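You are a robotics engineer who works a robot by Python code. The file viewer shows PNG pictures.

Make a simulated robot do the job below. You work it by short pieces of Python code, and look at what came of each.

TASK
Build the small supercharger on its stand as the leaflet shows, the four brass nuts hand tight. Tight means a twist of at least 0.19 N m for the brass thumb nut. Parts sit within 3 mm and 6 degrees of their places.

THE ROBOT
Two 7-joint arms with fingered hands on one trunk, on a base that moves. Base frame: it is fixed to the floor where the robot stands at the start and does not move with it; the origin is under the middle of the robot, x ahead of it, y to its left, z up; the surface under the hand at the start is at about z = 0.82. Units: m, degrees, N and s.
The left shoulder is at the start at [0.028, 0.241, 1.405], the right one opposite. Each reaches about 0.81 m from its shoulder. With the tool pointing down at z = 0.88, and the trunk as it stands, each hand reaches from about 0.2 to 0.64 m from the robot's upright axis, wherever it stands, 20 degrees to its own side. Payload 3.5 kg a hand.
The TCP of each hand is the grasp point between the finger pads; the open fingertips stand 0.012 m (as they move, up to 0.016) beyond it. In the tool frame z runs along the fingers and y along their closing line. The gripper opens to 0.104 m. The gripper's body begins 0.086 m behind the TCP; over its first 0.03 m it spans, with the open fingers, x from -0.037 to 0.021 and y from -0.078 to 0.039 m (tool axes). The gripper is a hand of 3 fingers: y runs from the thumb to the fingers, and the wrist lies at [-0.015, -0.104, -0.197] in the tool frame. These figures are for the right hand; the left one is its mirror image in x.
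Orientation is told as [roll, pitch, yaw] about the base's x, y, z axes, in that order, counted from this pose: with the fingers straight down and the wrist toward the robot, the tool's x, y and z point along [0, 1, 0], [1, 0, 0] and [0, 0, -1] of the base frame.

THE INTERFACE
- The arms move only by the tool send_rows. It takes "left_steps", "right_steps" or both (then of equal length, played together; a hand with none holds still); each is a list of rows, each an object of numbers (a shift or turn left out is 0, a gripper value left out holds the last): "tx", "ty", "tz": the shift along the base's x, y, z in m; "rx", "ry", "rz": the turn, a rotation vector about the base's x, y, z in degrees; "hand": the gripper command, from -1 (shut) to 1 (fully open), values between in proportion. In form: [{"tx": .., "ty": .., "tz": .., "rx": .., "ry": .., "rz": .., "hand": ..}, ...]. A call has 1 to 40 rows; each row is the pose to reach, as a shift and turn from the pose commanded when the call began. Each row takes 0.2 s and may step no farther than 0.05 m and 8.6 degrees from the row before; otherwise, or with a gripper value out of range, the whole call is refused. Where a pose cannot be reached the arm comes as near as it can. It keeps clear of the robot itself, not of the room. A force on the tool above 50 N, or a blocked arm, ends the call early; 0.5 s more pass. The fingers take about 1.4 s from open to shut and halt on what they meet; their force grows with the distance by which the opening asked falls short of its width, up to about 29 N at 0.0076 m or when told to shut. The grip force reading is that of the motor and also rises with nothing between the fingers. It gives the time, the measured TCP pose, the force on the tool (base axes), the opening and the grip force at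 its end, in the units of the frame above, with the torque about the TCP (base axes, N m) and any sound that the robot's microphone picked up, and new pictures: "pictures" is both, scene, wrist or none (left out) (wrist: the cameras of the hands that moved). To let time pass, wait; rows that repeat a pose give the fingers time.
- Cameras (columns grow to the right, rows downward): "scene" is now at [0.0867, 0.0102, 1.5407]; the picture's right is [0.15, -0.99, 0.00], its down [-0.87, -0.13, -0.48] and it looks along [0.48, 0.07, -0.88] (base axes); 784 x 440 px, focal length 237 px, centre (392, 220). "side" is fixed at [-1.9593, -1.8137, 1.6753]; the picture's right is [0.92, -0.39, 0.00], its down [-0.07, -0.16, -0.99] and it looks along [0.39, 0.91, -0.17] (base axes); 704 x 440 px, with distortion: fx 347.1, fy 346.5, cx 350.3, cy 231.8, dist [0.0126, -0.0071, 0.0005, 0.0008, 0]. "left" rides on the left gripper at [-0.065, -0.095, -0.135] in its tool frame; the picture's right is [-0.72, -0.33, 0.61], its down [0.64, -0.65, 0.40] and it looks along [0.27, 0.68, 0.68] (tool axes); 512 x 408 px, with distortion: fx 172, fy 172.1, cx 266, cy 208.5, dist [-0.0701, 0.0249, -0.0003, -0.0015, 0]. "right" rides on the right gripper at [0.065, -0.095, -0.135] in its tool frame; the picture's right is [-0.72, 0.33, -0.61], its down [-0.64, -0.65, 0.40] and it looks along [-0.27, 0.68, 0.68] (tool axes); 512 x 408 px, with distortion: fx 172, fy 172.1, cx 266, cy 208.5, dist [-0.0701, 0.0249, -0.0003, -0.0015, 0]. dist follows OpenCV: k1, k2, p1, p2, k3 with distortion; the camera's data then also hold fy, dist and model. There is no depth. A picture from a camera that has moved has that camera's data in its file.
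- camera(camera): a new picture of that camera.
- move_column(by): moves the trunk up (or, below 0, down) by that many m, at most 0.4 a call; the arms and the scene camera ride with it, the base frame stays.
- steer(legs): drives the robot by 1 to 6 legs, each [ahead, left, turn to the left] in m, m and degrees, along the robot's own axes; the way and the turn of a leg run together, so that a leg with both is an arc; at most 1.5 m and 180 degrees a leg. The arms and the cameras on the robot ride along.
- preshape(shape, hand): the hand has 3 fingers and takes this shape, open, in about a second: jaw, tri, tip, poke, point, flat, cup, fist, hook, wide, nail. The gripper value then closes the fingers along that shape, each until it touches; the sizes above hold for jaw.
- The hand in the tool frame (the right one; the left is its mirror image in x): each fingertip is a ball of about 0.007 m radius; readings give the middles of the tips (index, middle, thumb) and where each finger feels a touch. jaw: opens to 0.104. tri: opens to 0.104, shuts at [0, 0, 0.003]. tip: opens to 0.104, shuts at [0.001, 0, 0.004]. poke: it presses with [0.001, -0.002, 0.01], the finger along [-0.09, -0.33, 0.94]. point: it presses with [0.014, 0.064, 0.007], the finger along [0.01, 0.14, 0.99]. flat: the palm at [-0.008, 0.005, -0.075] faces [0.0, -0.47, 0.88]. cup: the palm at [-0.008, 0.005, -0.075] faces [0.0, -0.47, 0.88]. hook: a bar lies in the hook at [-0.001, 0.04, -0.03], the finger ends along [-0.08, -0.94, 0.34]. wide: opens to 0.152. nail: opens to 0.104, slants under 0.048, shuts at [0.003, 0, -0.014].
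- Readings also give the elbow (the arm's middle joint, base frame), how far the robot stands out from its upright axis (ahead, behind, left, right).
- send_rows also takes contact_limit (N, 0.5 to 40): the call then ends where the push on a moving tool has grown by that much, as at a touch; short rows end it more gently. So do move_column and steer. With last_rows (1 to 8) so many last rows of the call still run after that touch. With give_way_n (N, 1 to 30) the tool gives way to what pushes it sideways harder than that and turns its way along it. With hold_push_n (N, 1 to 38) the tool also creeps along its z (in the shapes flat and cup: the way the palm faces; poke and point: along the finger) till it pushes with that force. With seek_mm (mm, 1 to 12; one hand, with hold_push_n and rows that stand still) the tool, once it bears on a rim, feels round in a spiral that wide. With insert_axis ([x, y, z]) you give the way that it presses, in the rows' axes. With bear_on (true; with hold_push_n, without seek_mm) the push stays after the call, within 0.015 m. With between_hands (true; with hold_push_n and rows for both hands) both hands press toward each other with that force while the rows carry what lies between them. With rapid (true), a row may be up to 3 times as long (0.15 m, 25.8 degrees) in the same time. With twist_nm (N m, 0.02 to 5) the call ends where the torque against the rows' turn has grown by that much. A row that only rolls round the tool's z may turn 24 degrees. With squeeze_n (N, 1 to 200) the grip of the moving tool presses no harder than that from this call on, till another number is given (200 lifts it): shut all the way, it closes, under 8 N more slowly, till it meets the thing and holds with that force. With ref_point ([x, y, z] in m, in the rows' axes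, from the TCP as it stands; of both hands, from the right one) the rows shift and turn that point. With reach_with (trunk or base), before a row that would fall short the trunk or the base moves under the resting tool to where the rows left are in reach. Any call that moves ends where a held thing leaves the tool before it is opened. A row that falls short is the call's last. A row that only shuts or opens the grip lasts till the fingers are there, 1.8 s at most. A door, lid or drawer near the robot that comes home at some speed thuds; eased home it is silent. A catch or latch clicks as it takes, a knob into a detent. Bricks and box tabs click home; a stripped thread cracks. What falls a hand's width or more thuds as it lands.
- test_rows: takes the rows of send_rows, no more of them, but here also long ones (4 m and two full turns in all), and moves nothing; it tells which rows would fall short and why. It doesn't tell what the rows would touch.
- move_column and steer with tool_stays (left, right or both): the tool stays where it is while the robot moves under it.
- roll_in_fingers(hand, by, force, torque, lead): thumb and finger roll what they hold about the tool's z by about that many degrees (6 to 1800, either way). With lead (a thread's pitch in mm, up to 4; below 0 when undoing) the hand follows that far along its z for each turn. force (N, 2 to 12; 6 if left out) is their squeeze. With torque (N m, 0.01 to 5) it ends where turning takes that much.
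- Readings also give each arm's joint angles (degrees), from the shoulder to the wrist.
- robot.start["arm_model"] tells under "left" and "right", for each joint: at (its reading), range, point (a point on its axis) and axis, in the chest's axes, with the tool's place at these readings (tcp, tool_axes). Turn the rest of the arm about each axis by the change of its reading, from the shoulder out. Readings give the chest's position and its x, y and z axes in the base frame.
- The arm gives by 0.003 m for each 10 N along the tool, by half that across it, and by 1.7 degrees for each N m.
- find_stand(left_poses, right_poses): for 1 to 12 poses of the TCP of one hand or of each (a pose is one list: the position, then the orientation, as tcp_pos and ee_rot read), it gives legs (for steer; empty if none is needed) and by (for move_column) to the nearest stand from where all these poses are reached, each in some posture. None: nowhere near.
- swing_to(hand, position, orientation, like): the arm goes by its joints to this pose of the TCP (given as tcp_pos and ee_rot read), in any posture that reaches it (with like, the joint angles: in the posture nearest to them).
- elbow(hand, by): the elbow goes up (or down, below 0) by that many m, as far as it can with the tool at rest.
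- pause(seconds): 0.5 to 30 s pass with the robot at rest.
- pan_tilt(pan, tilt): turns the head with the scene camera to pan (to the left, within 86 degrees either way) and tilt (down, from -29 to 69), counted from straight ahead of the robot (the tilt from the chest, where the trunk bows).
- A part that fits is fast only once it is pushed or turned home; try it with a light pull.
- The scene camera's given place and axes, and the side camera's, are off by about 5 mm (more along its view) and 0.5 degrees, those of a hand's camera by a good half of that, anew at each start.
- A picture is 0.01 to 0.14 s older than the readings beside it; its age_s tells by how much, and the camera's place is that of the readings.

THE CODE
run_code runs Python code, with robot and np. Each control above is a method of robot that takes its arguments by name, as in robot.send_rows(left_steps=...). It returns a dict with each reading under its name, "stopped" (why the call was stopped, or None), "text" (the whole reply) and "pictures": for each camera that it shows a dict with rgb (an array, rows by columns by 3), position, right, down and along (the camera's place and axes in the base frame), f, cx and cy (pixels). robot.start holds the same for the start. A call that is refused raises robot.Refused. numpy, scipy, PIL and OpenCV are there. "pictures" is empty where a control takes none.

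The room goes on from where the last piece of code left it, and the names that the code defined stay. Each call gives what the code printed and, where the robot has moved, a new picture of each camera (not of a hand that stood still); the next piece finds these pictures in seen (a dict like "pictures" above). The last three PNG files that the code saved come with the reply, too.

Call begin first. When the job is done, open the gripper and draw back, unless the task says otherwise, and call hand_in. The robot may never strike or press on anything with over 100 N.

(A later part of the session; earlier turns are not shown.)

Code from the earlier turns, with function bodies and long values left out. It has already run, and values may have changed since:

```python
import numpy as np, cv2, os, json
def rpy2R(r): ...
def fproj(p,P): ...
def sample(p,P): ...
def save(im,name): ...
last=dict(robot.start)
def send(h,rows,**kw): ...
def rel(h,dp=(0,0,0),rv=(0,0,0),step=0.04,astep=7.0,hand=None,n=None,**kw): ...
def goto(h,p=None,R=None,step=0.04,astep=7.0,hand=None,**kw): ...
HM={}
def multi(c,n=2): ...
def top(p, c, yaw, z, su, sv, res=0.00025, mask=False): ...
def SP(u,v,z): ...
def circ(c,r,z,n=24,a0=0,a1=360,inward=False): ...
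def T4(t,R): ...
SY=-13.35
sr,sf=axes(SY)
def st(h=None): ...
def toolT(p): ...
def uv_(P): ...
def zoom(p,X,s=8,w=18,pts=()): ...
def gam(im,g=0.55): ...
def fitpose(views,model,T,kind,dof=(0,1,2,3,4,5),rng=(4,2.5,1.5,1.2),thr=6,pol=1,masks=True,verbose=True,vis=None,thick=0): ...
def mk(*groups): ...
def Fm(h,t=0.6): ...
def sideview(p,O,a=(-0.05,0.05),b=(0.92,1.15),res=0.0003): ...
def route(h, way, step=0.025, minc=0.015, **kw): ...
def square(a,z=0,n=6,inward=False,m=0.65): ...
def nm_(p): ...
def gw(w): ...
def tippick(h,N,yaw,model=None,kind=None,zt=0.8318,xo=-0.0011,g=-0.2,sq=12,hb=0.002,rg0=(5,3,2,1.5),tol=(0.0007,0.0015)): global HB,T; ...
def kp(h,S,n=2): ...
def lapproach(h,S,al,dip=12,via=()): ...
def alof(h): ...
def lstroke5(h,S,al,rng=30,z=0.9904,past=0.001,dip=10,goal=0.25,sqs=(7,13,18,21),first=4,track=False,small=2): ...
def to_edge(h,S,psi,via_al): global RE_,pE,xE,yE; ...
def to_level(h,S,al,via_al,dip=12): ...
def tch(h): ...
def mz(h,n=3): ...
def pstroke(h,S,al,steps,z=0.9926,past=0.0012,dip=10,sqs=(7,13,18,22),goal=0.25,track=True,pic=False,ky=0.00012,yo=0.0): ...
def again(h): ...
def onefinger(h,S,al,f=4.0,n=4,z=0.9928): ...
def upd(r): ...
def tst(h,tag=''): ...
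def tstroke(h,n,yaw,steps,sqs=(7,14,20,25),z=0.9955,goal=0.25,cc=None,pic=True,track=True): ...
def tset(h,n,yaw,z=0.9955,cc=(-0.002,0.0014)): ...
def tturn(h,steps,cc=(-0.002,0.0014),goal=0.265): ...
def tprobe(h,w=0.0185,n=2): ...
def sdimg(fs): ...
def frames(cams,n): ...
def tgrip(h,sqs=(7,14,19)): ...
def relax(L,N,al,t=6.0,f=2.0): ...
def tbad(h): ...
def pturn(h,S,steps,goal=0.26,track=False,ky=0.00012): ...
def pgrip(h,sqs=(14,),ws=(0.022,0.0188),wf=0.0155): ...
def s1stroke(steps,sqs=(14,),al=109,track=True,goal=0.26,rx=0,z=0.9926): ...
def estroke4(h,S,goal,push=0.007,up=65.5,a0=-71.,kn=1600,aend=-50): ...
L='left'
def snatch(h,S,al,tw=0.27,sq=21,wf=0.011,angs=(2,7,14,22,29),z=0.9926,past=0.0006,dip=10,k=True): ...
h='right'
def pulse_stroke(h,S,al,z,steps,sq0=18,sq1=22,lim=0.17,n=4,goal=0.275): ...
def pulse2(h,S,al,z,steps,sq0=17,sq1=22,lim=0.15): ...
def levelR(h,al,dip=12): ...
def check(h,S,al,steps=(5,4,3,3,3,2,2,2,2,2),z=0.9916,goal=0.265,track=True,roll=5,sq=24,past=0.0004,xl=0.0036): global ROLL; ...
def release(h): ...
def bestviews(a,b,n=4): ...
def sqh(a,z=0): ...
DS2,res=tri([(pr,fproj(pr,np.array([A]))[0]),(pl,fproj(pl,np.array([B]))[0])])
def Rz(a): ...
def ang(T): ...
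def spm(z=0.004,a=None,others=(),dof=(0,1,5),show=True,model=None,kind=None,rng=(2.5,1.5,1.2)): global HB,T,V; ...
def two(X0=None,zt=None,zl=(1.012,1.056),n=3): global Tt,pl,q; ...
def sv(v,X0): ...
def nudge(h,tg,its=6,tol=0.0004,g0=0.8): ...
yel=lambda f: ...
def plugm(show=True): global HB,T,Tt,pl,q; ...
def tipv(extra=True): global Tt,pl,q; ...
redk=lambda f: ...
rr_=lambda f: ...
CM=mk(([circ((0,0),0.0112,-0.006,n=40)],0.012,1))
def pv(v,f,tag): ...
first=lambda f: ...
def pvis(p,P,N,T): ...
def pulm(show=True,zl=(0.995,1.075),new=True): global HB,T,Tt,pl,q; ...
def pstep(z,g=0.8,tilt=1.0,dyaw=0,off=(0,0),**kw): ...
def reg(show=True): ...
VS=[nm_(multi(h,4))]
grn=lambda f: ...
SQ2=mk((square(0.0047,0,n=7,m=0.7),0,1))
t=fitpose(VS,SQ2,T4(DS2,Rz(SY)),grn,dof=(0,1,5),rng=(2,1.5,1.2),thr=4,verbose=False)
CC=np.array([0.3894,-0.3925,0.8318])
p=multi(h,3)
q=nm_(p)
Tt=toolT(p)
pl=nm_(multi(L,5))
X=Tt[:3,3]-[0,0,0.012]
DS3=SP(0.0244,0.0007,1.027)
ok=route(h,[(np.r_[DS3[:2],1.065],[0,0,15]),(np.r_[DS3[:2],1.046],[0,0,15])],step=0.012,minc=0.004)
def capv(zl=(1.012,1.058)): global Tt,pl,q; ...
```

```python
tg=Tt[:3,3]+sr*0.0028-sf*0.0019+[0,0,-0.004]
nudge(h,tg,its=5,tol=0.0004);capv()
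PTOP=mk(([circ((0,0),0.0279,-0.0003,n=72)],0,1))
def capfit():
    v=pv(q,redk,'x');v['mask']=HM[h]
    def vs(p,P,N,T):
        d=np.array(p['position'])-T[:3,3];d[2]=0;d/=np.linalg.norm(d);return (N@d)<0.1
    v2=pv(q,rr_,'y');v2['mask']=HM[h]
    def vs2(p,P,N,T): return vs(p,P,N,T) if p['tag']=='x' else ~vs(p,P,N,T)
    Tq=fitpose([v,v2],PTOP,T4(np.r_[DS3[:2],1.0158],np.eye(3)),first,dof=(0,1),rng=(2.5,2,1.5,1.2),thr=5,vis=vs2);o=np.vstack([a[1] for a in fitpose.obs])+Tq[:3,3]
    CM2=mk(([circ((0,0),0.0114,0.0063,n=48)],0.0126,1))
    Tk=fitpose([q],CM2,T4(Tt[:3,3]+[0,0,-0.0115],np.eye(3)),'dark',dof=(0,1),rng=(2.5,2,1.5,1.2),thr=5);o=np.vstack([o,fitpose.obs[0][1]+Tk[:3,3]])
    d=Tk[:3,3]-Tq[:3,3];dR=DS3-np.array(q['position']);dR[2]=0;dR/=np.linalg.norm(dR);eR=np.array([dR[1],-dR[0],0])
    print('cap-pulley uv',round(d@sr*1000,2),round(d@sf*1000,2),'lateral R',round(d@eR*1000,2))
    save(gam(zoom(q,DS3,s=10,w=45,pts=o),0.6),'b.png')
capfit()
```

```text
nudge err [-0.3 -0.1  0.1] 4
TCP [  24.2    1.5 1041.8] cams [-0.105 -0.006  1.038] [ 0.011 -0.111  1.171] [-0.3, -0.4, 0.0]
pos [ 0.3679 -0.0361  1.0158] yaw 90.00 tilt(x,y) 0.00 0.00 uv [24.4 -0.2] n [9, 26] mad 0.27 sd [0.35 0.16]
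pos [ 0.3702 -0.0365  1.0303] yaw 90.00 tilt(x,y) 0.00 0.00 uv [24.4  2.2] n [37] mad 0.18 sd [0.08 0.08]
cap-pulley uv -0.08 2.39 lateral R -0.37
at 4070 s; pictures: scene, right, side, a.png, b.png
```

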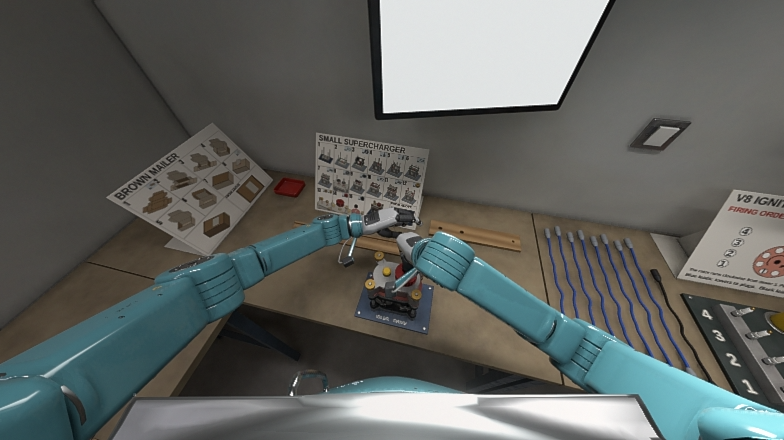

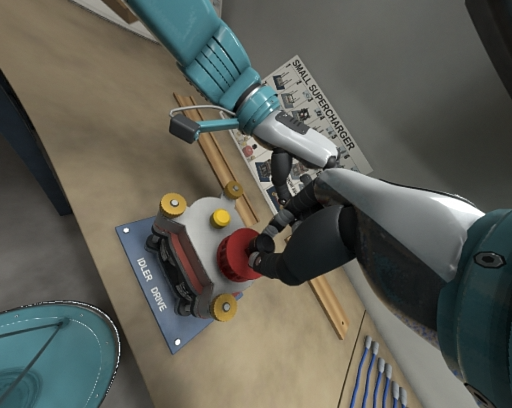

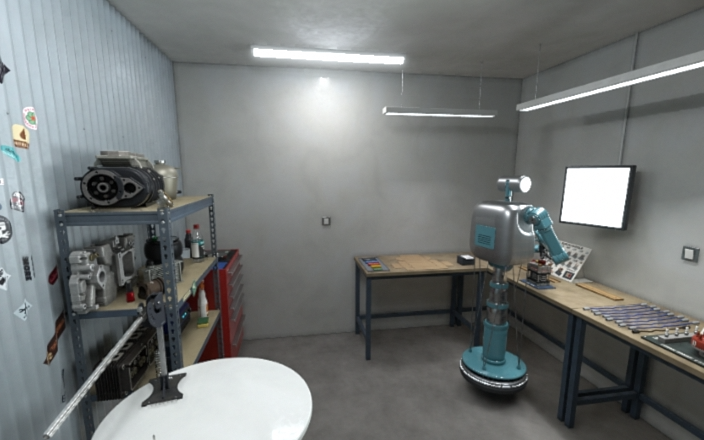

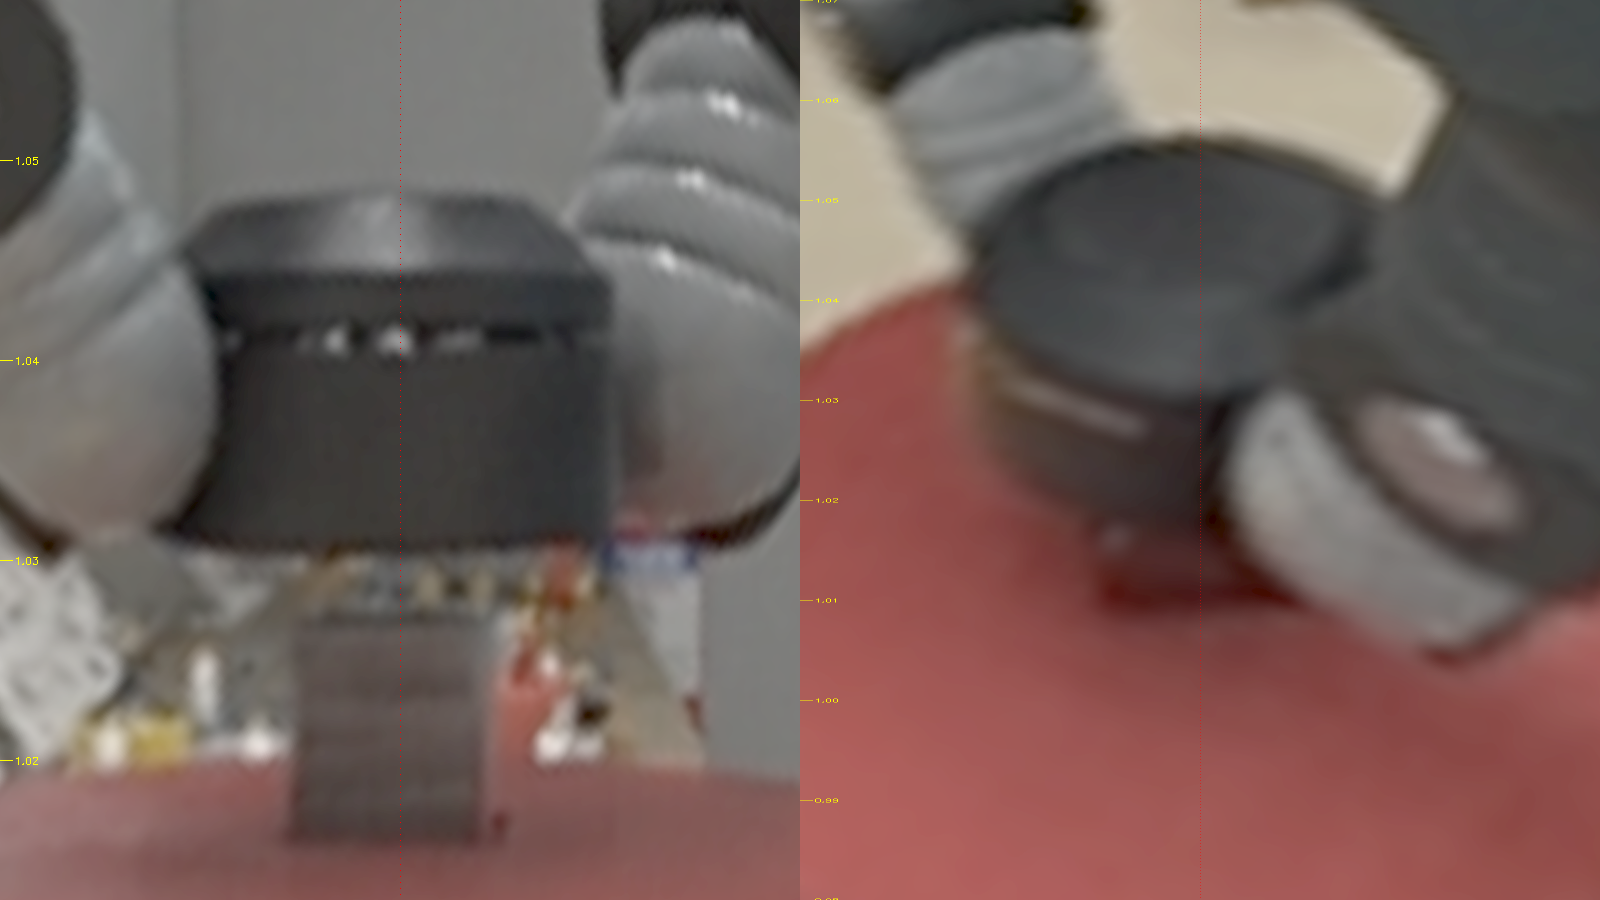

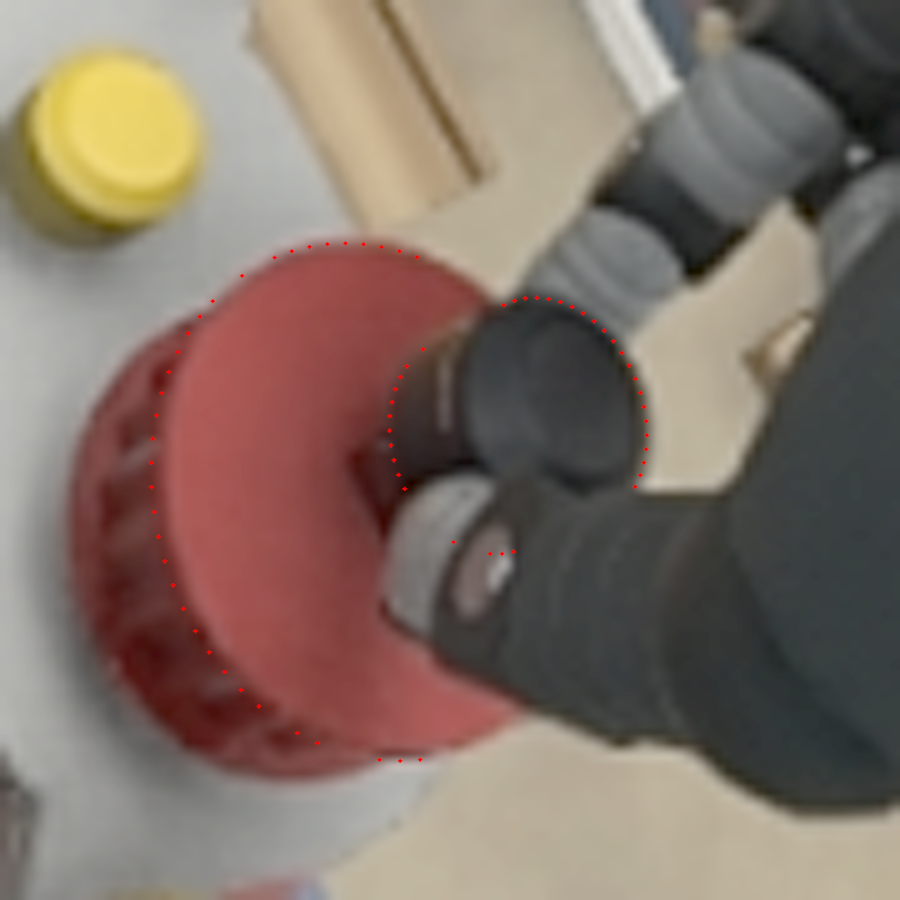

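```python
tg=Tt[:3,3]+sr*0.0004-sf*0.0004+[0,0,-0.0015]
nudge(h,tg,its=3,tol=0.0004)
rel(h,[0,0,-0.010],step=0.001,contact_limit=3.0);st(h);capv(zl=(1.006,1.052))
```

```text
nudge err [ 0.5  0.8 -0.8] 3
right [0.3708, -0.0374, 1.0305] [0.2, 0.0, 15.3] F [-0.5, 0.7, -0.1] Fm None M [0.0, 0.01, 0.0] w 0.0203 g 11.4 touch [[0.0001, 0.0116, 0.0026], None, [0.0003, -0.0111, 0.0012]] q [24, 19, -54, 121, 5, -91, 45] stop None
TCP [  25.3    1.9 1030.1] cams [-0.106 -0.006  1.038] [ 0.012 -0.11   1.16 ] [-0.5, 0.7, -0.1]
at 4074 s; pictures: scene, right, side, a.png
```

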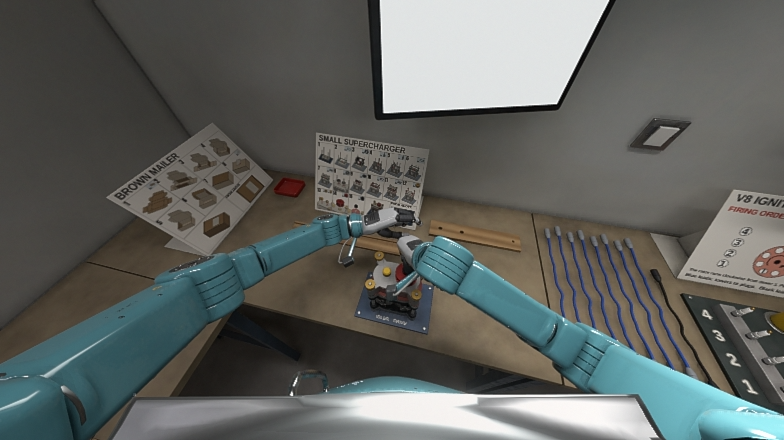

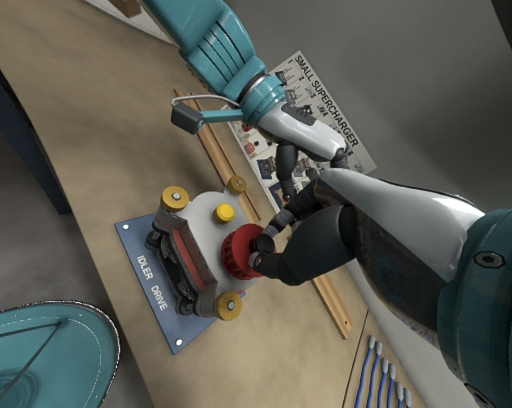

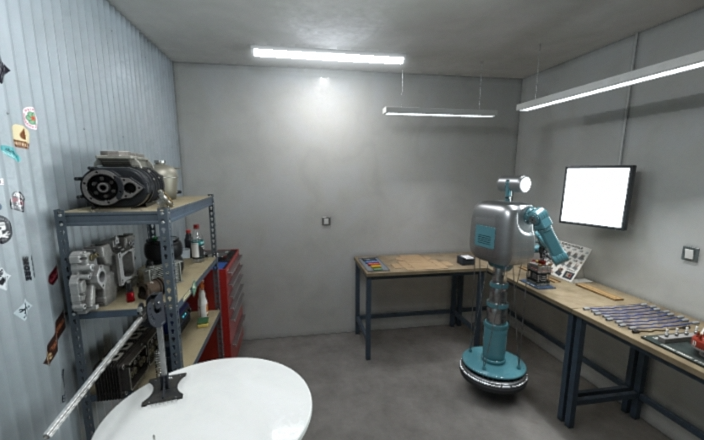

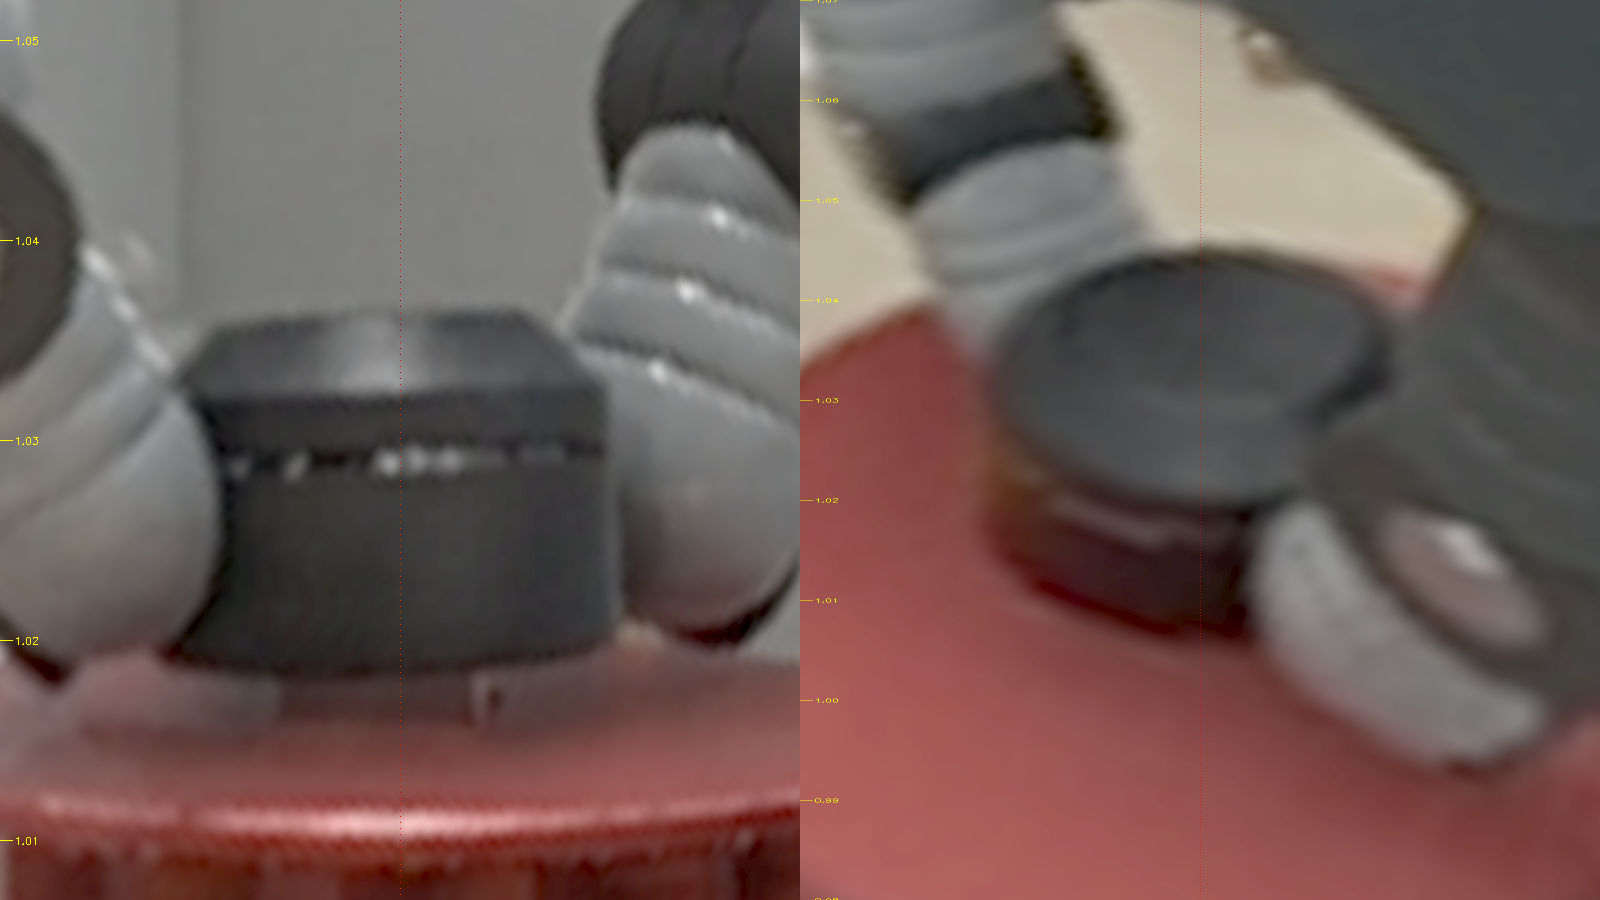

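```python
rel(h,sr*-0.0005-sf*0.0004+[0,0,-0.006],step=0.001,contact_limit=3.0);st(h);capv(zl=(1.006,1.052))
```

```text
>>  | stopped in row 6 (right hand): the force on the tool changed by as much as was asked; the commanded pose now lies on the row's line, as far along as the tool got
STOPPED: stopped in row 6 (right hand): the force on the tool changed by as much as was asked; the commanded pose now lies on the row's line, as far along as the tool got
right [0.3693, -0.0374, 1.0286] [0.3, 0.0, 15.3] F [-1.1, 0.7, 0.7] Fm None M [-0.01, 0.01, 0.0] w 0.0213 g 11.1 touch [[-0.0001, 0.012, 0.0026], None, [-0.0003, -0.0114, 0.0016]] q [24, 19, -54, 121, 5, -90, 45] stop stopped in row 6 (right hand): the force on the tool changed by as much as was asked; the commanded pose now lies on the row's line, as far along as the tool got
TCP [  25.3    1.5 1029. ] cams [-0.105 -0.006  1.038] [ 0.012 -0.111  1.159] [-1.1, 0.7, 0.7]
at 4076 s; pictures: scene, side, a.png
```

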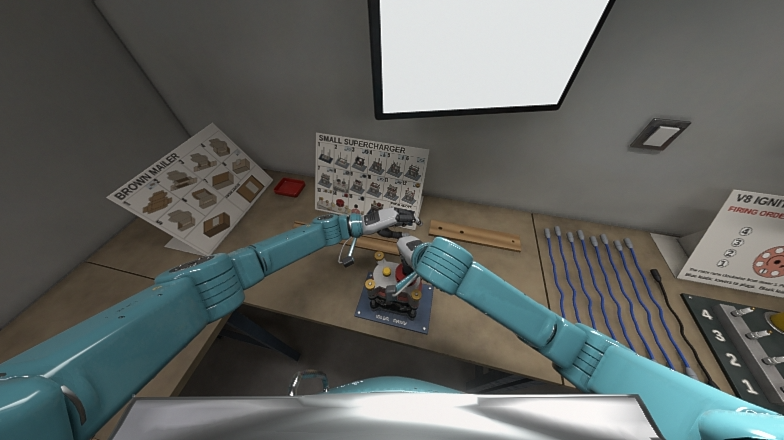

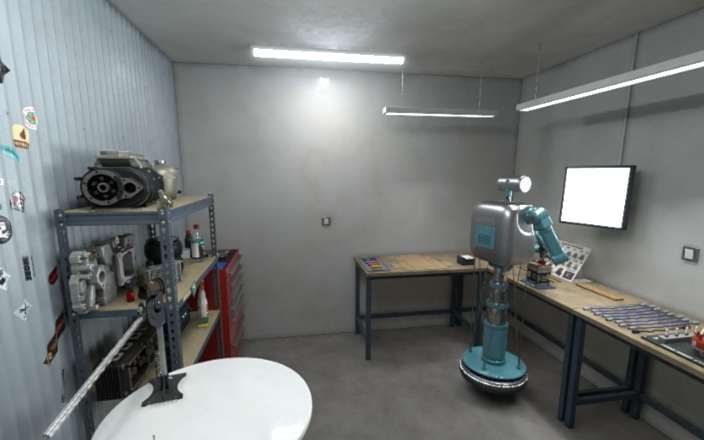

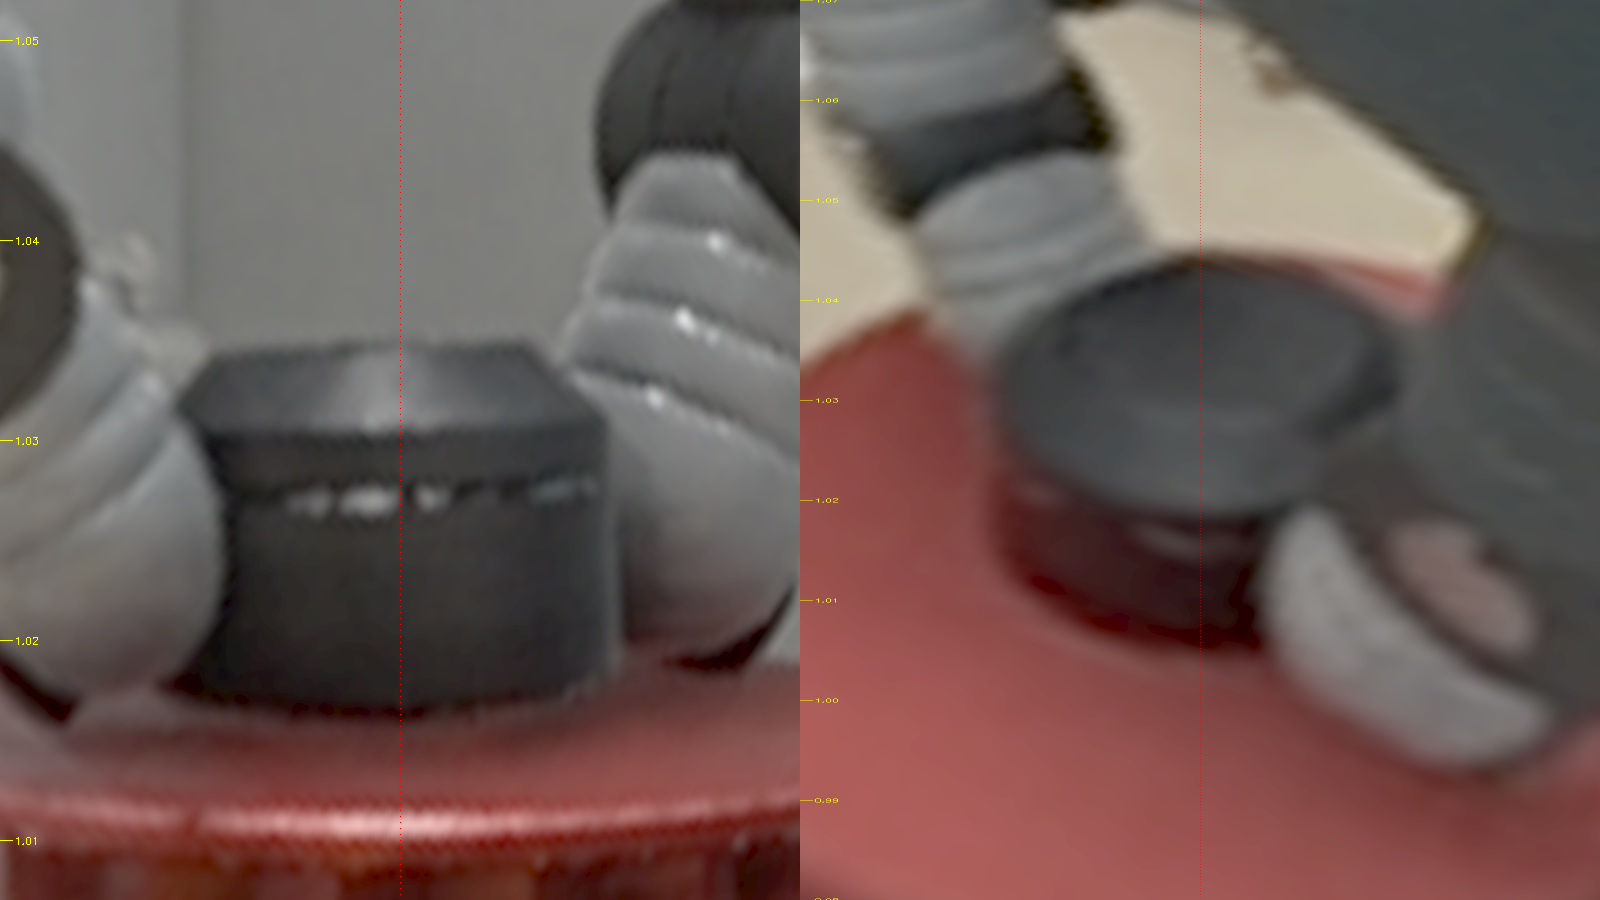

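```python
send(h,[{'hand':gw(0.036)}]*3);st(h)
rel(h,[0,0,0.05],step=0.008,contact_limit=3);st(h)
def capside(name='a.png'):
    global pl
    pl=nm_(multi(L,4));save(gam(sideview(pl,DS3,a=(-0.034,0.034),b=(0.985,1.05),res=0.00007),0.55),name)
capside()
upd(robot.preshape(shape='poke',hand=h));st(h);print(last['right_fingertips'])
```

```text
right [0.3694, -0.0375, 1.0284] [0.2, 0.0, 15.3] F [0.4, 0.0, 0.4] Fm [0.08, 0.22, 0.36] M [-0.02, 0.0, 0.0] w 0.0385 g 0.0 touch None q [24, 19, -54, 121, 5, -90, 45] stop None
right [0.3701, -0.0359, 1.0763] [0.2, 0.0, 15.3] F [-0.7, -0.2, 0.9] Fm None M [-0.01, -0.04, -0.05] w 0.0385 g 0.2 touch None q [29, 17, -52, 126, 9, -100, 44] stop None
right [0.3697, -0.0362, 1.0765] [0.1, -0.2, 15.2] F [-0.7, 0.1, 0.5] Fm None M [0.0, 0.01, 0.01] w 0.0002 g 0.2 touch None q [29, 17, -52, 126, 8, -100, 44] stop None
[[0.0016, 0.0046, 0.0038], [-0.0088, -0.0028, -0.0416], [0.0097, 0.0018, -0.0387]]
at 4082 s; pictures: scene, right, left, side, a.png
```

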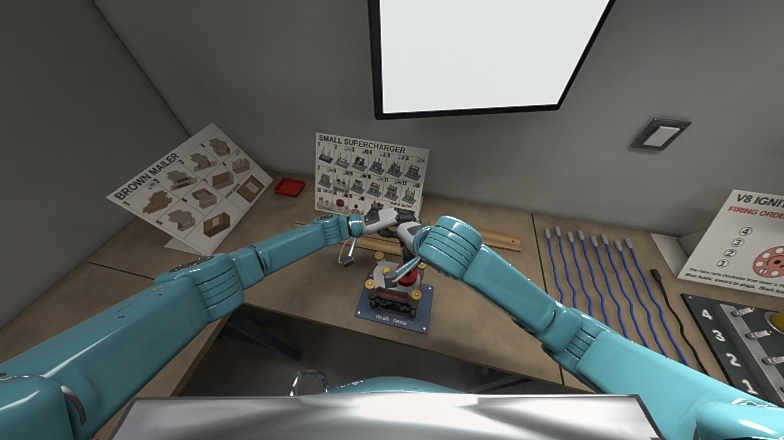

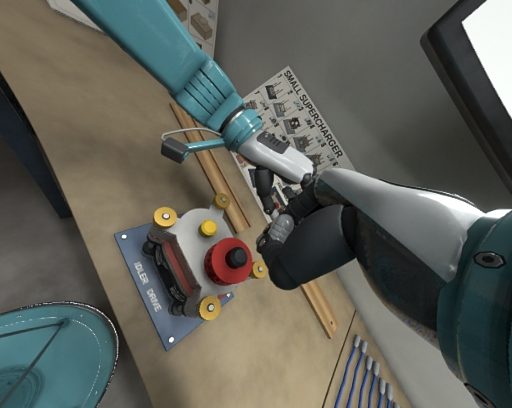

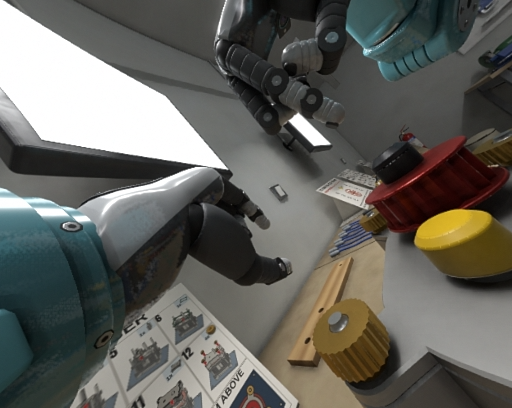

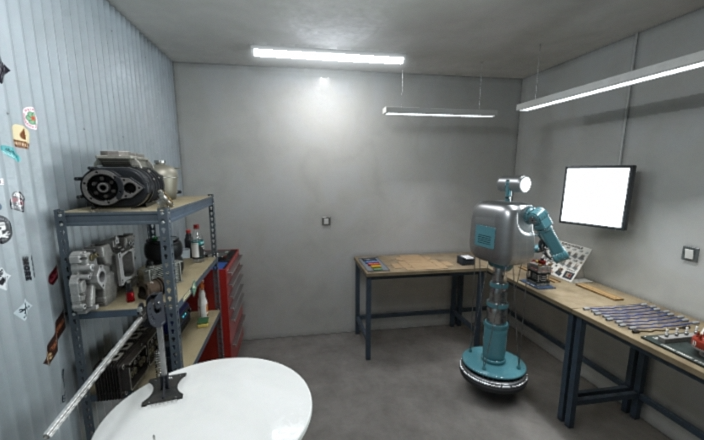

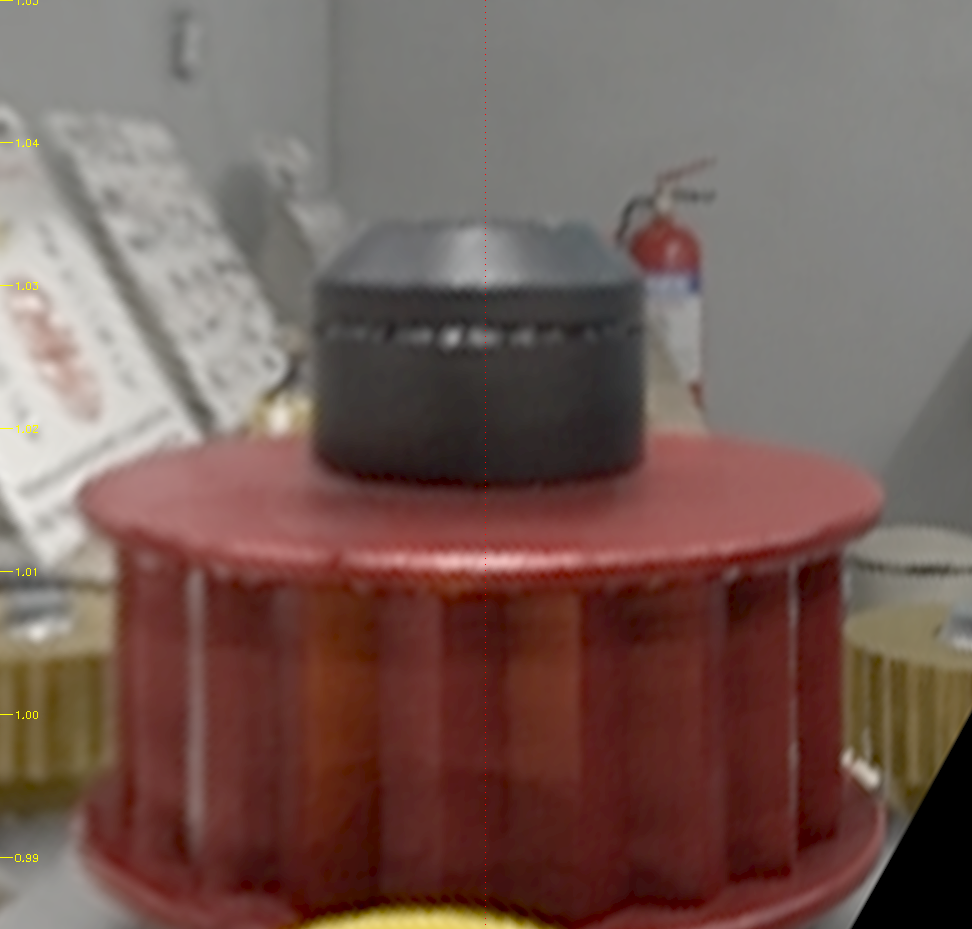

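```python
Rk=rpy2R([0,0,15]);tg=np.r_[DS3[:2],1.051]-Rk[:,0]*0.0014-Rk[:,1]*0.003
goto(h,tg,Rk,step=0.008,contact_limit=3);nudge(h,tg,its=3,tol=0.0008)
rel(h,[0,0,-0.010],step=0.001,contact_limit=3);st(h);capside('b.png')
rel(h,[0,0,-0.007],step=0.0008,contact_limit=11);st(h);print(Fm(h,0.5));capside()
```

```text
nudge err [ 0.6 -0.1  0.8] 2
>> heard: snap |  | stopped in row 8 (right hand): the force on the tool changed by as much as was asked; the commanded pose now lies on the row's line, as far along as the tool got
STOPPED: stopped in row 8 (right hand): the force on the tool changed by as much as was asked; the commanded pose now lies on the row's line, as far along as the tool got
right [0.3665, -0.0386, 1.045] [0.0, 0.0, 14.8] F [0.3, 0.5, 0.8] Fm None M [0.04, 0.01, 0.0] w 0.0002 g 0.1 touch [[0.0052, 0.0018, 0.0108], None, None] q [25, 18, -54, 124, 5, -94, 45] stop stopped in row 8 (right hand): the force on the tool changed by as much as was asked; the commanded pose now lies on the row's line, as far along as the tool got
right [0.3676, -0.038, 1.0452] [0.4, -0.3, 14.7] F [0.8, -1.0, 9.6] Fm None M [0.03, 0.03, 0.01] w 0.0002 g 0.0 touch [[0.0046, 0.0022, 0.009], None, None] q [25, 18, -53, 123, 5, -93, 45] stop None
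[-0.47 -1.07  9.89]
at 4089 s; pictures: scene, right, side, b.png, a.png
```

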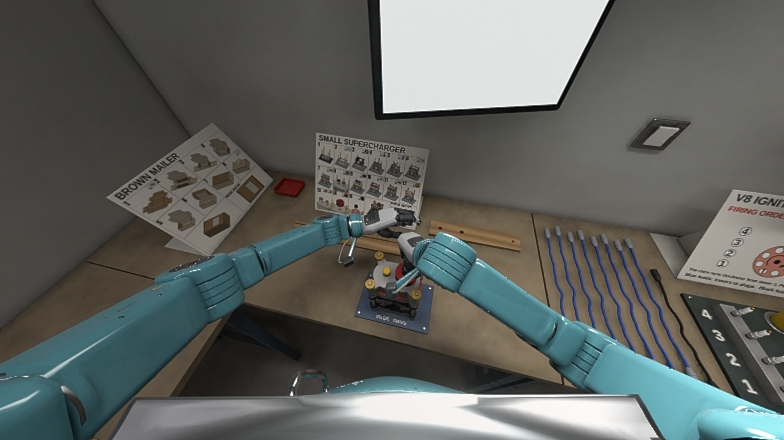

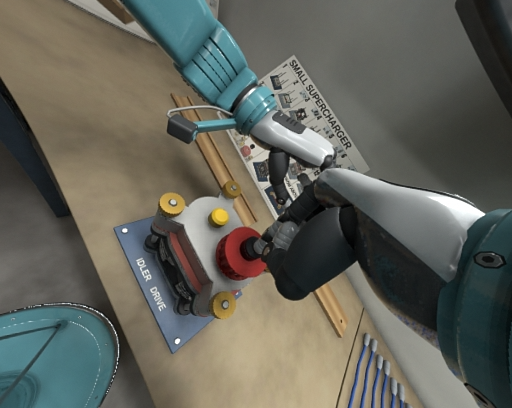

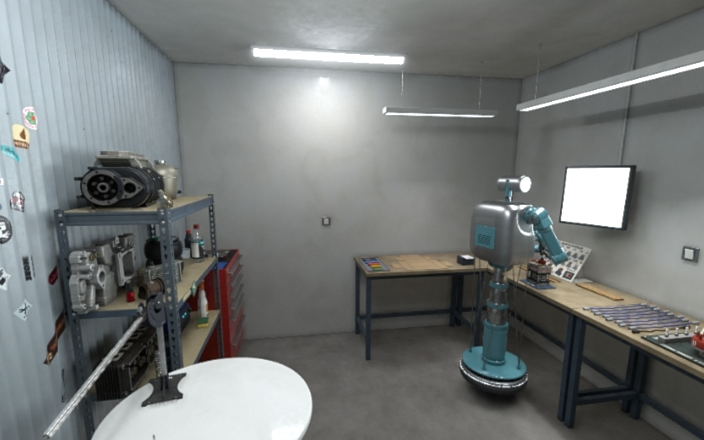

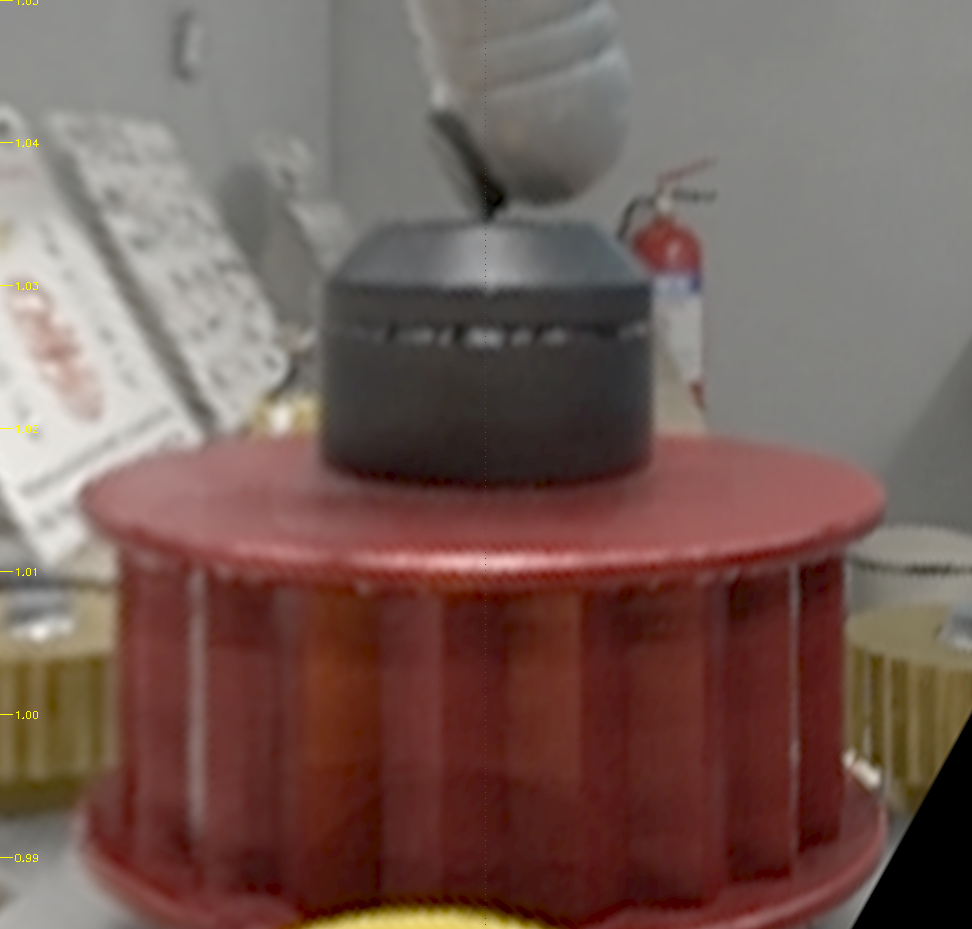

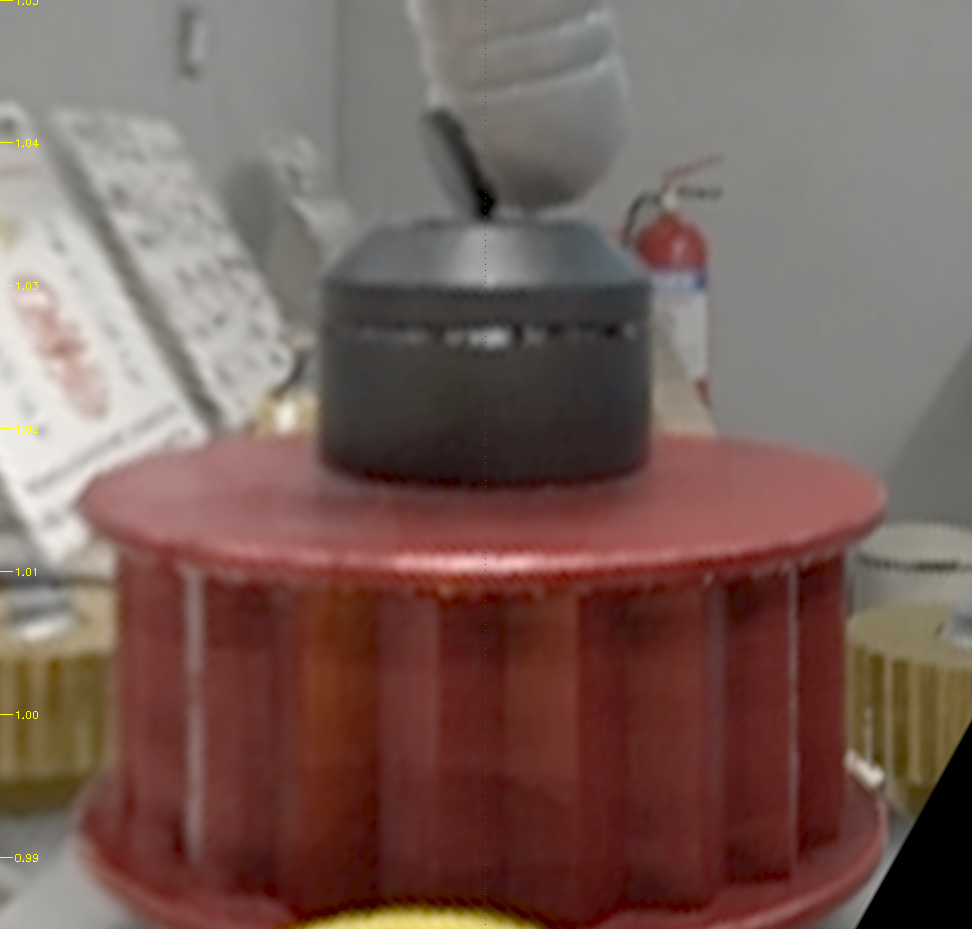

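```python
rel(h,[0,0,0.016],step=0.004);st(h)
tg=np.r_[DS3[:2],1.054]-Rk[:,0]*0.002+Rk[:,1]*0.0185
goto(h,tg,Rk,step=0.008,contact_limit=3);nudge(h,tg,its=3,tol=0.0008)
rel(h,[0,0,-0.020],step=0.003,contact_limit=2.5);st(h);capside('b.png')
```

```text
right [0.3656, -0.038, 1.0548] [0.1, -0.1, 14.6] F [0.8, -0.3, 0.2] Fm None M [-0.01, 0.0, 0.0] w 0.0002 g 0.0 touch None q [26, 18, -53, 125, 6, -96, 44] stop None
nudge err [ 0.2 -0.6  0. ] 2
right [0.3868, -0.0334, 1.0359] [-0.1, 0.0, 15.2] F [-0.9, 0.4, 0.2] Fm None M [0.01, -0.02, 0.01] w 0.0002 g 0.1 touch None q [26, 17, -53, 118, 6, -90, 43] stop None
at 4094 s; pictures: scene, right, side, b.png
```

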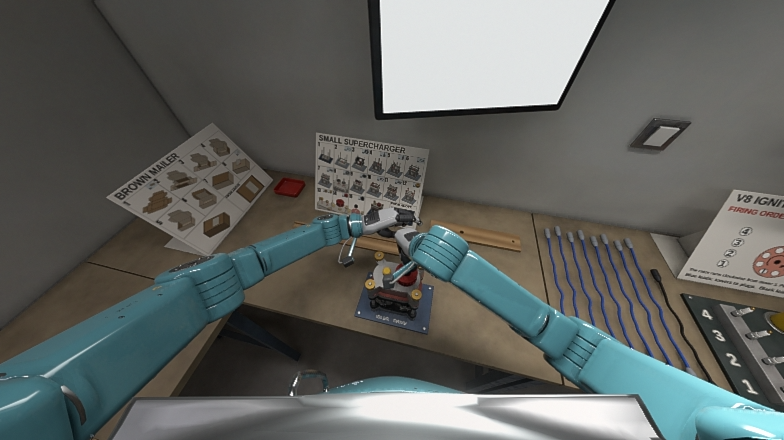

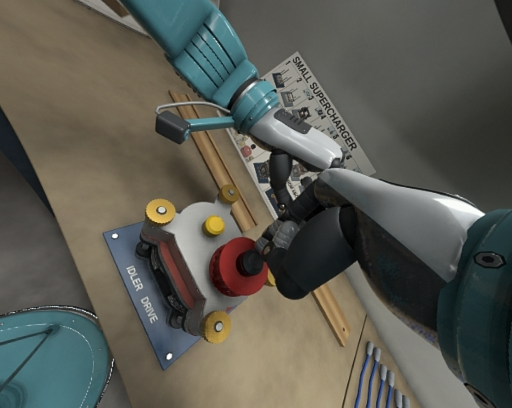

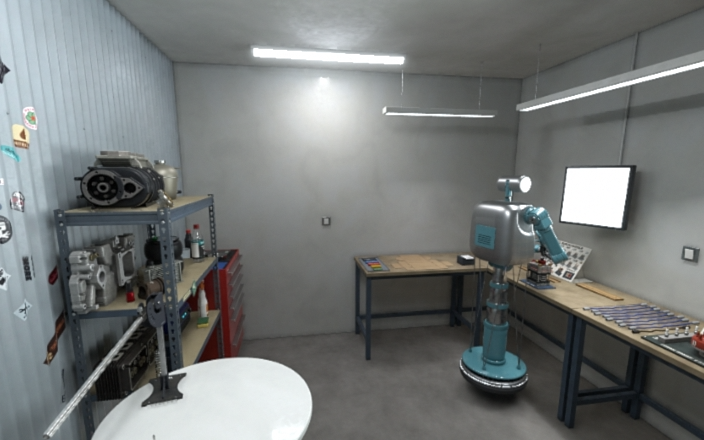

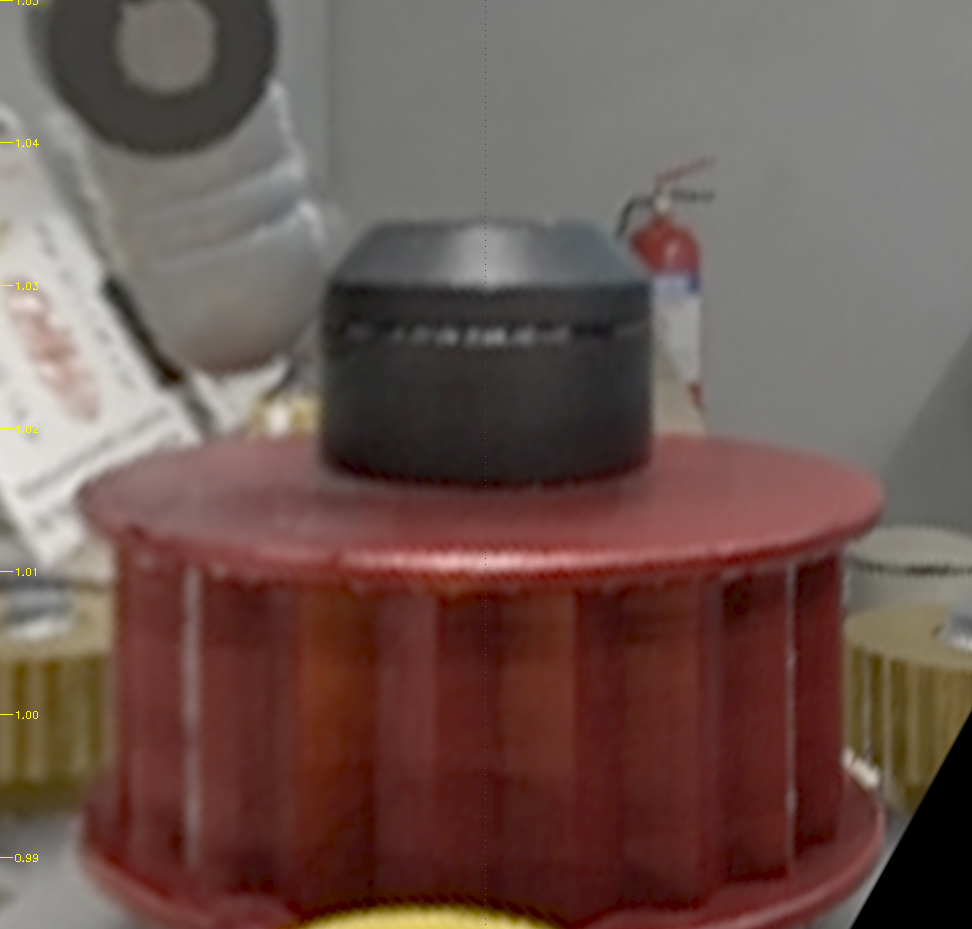

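```python
def teeth(v,zc,c=None):
    # brightness profile round the toothed wall, as seen by view v
    c=DS3 if c is None else c
    d=np.array(v['position'])-c;a0=np.arctan2(d[1],d[0]);A=np.radians(np.arange(-60,60.01,0.25))+a0
    P=np.array([[c[0]+0.0245*np.cos(a),c[1]+0.0245*np.sin(a),z] for z in zc+np.linspace(-0.002,0.004,7) for a in A])
    return np.degrees(A)-SY,sample(v,P).astype(float).reshape(7,len(A),3).mean(0)
plS=pl
rel(h,[0,0,-0.011],step=0.001,contact_limit=2.5);st(h)
if last['stopped'] or last.get('right_touch'):
    rel(h,[0,0,-0.005],step=0.0008,contact_limit=7);st(h);print(Fm(h,0.5))
capside()
```

```text
>>  | stopped in row 10 (right hand): the force on the tool changed by as much as was asked; the commanded pose now lies on the row's line, as far along as the tool got
STOPPED: stopped in row 10 (right hand): the force on the tool changed by as much as was asked; the commanded pose now lies on the row's line, as far along as the tool got
right [0.3861, -0.0319, 1.0268] [0.0, 0.0, 15.2] F [-0.1, -0.7, 1.5] Fm None M [0.03, 0.01, -0.01] w 0.0002 g 0.1 touch [[0.0047, 0.0042, 0.011], None, None] q [25, 17, -53, 117, 6, -89, 43] stop stopped in row 10 (right hand): the force on the tool changed by as much as was asked; the commanded pose now lies on the row's line, as far along as the tool got
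>>  | stopped in row 7 (right hand): the force on the tool changed by as much as was asked; the commanded pose now lies on the row's line, as far along as the tool got
STOPPED: stopped in row 7 (right hand): the force on the tool changed by as much as was asked; the commanded pose now lies on the row's line, as far along as the tool got
right [0.386, -0.0315, 1.0265] [0.3, -0.4, 15.2] F [-0.4, -0.2, 1.7] Fm None M [0.04, 0.01, -0.01] w 0.0002 g 0.1 touch [[0.005, 0.005, 0.0116], None, None] q [25, 17, -53, 117, 5, -89, 43] stop stopped in row 7 (right hand): the force on the tool changed by as much as was asked; the commanded pose now lies on the row's line, as far along as the tool got
[-0.23  0.29  2.12]
at 4100 s; pictures: scene, right, side, a.png
```

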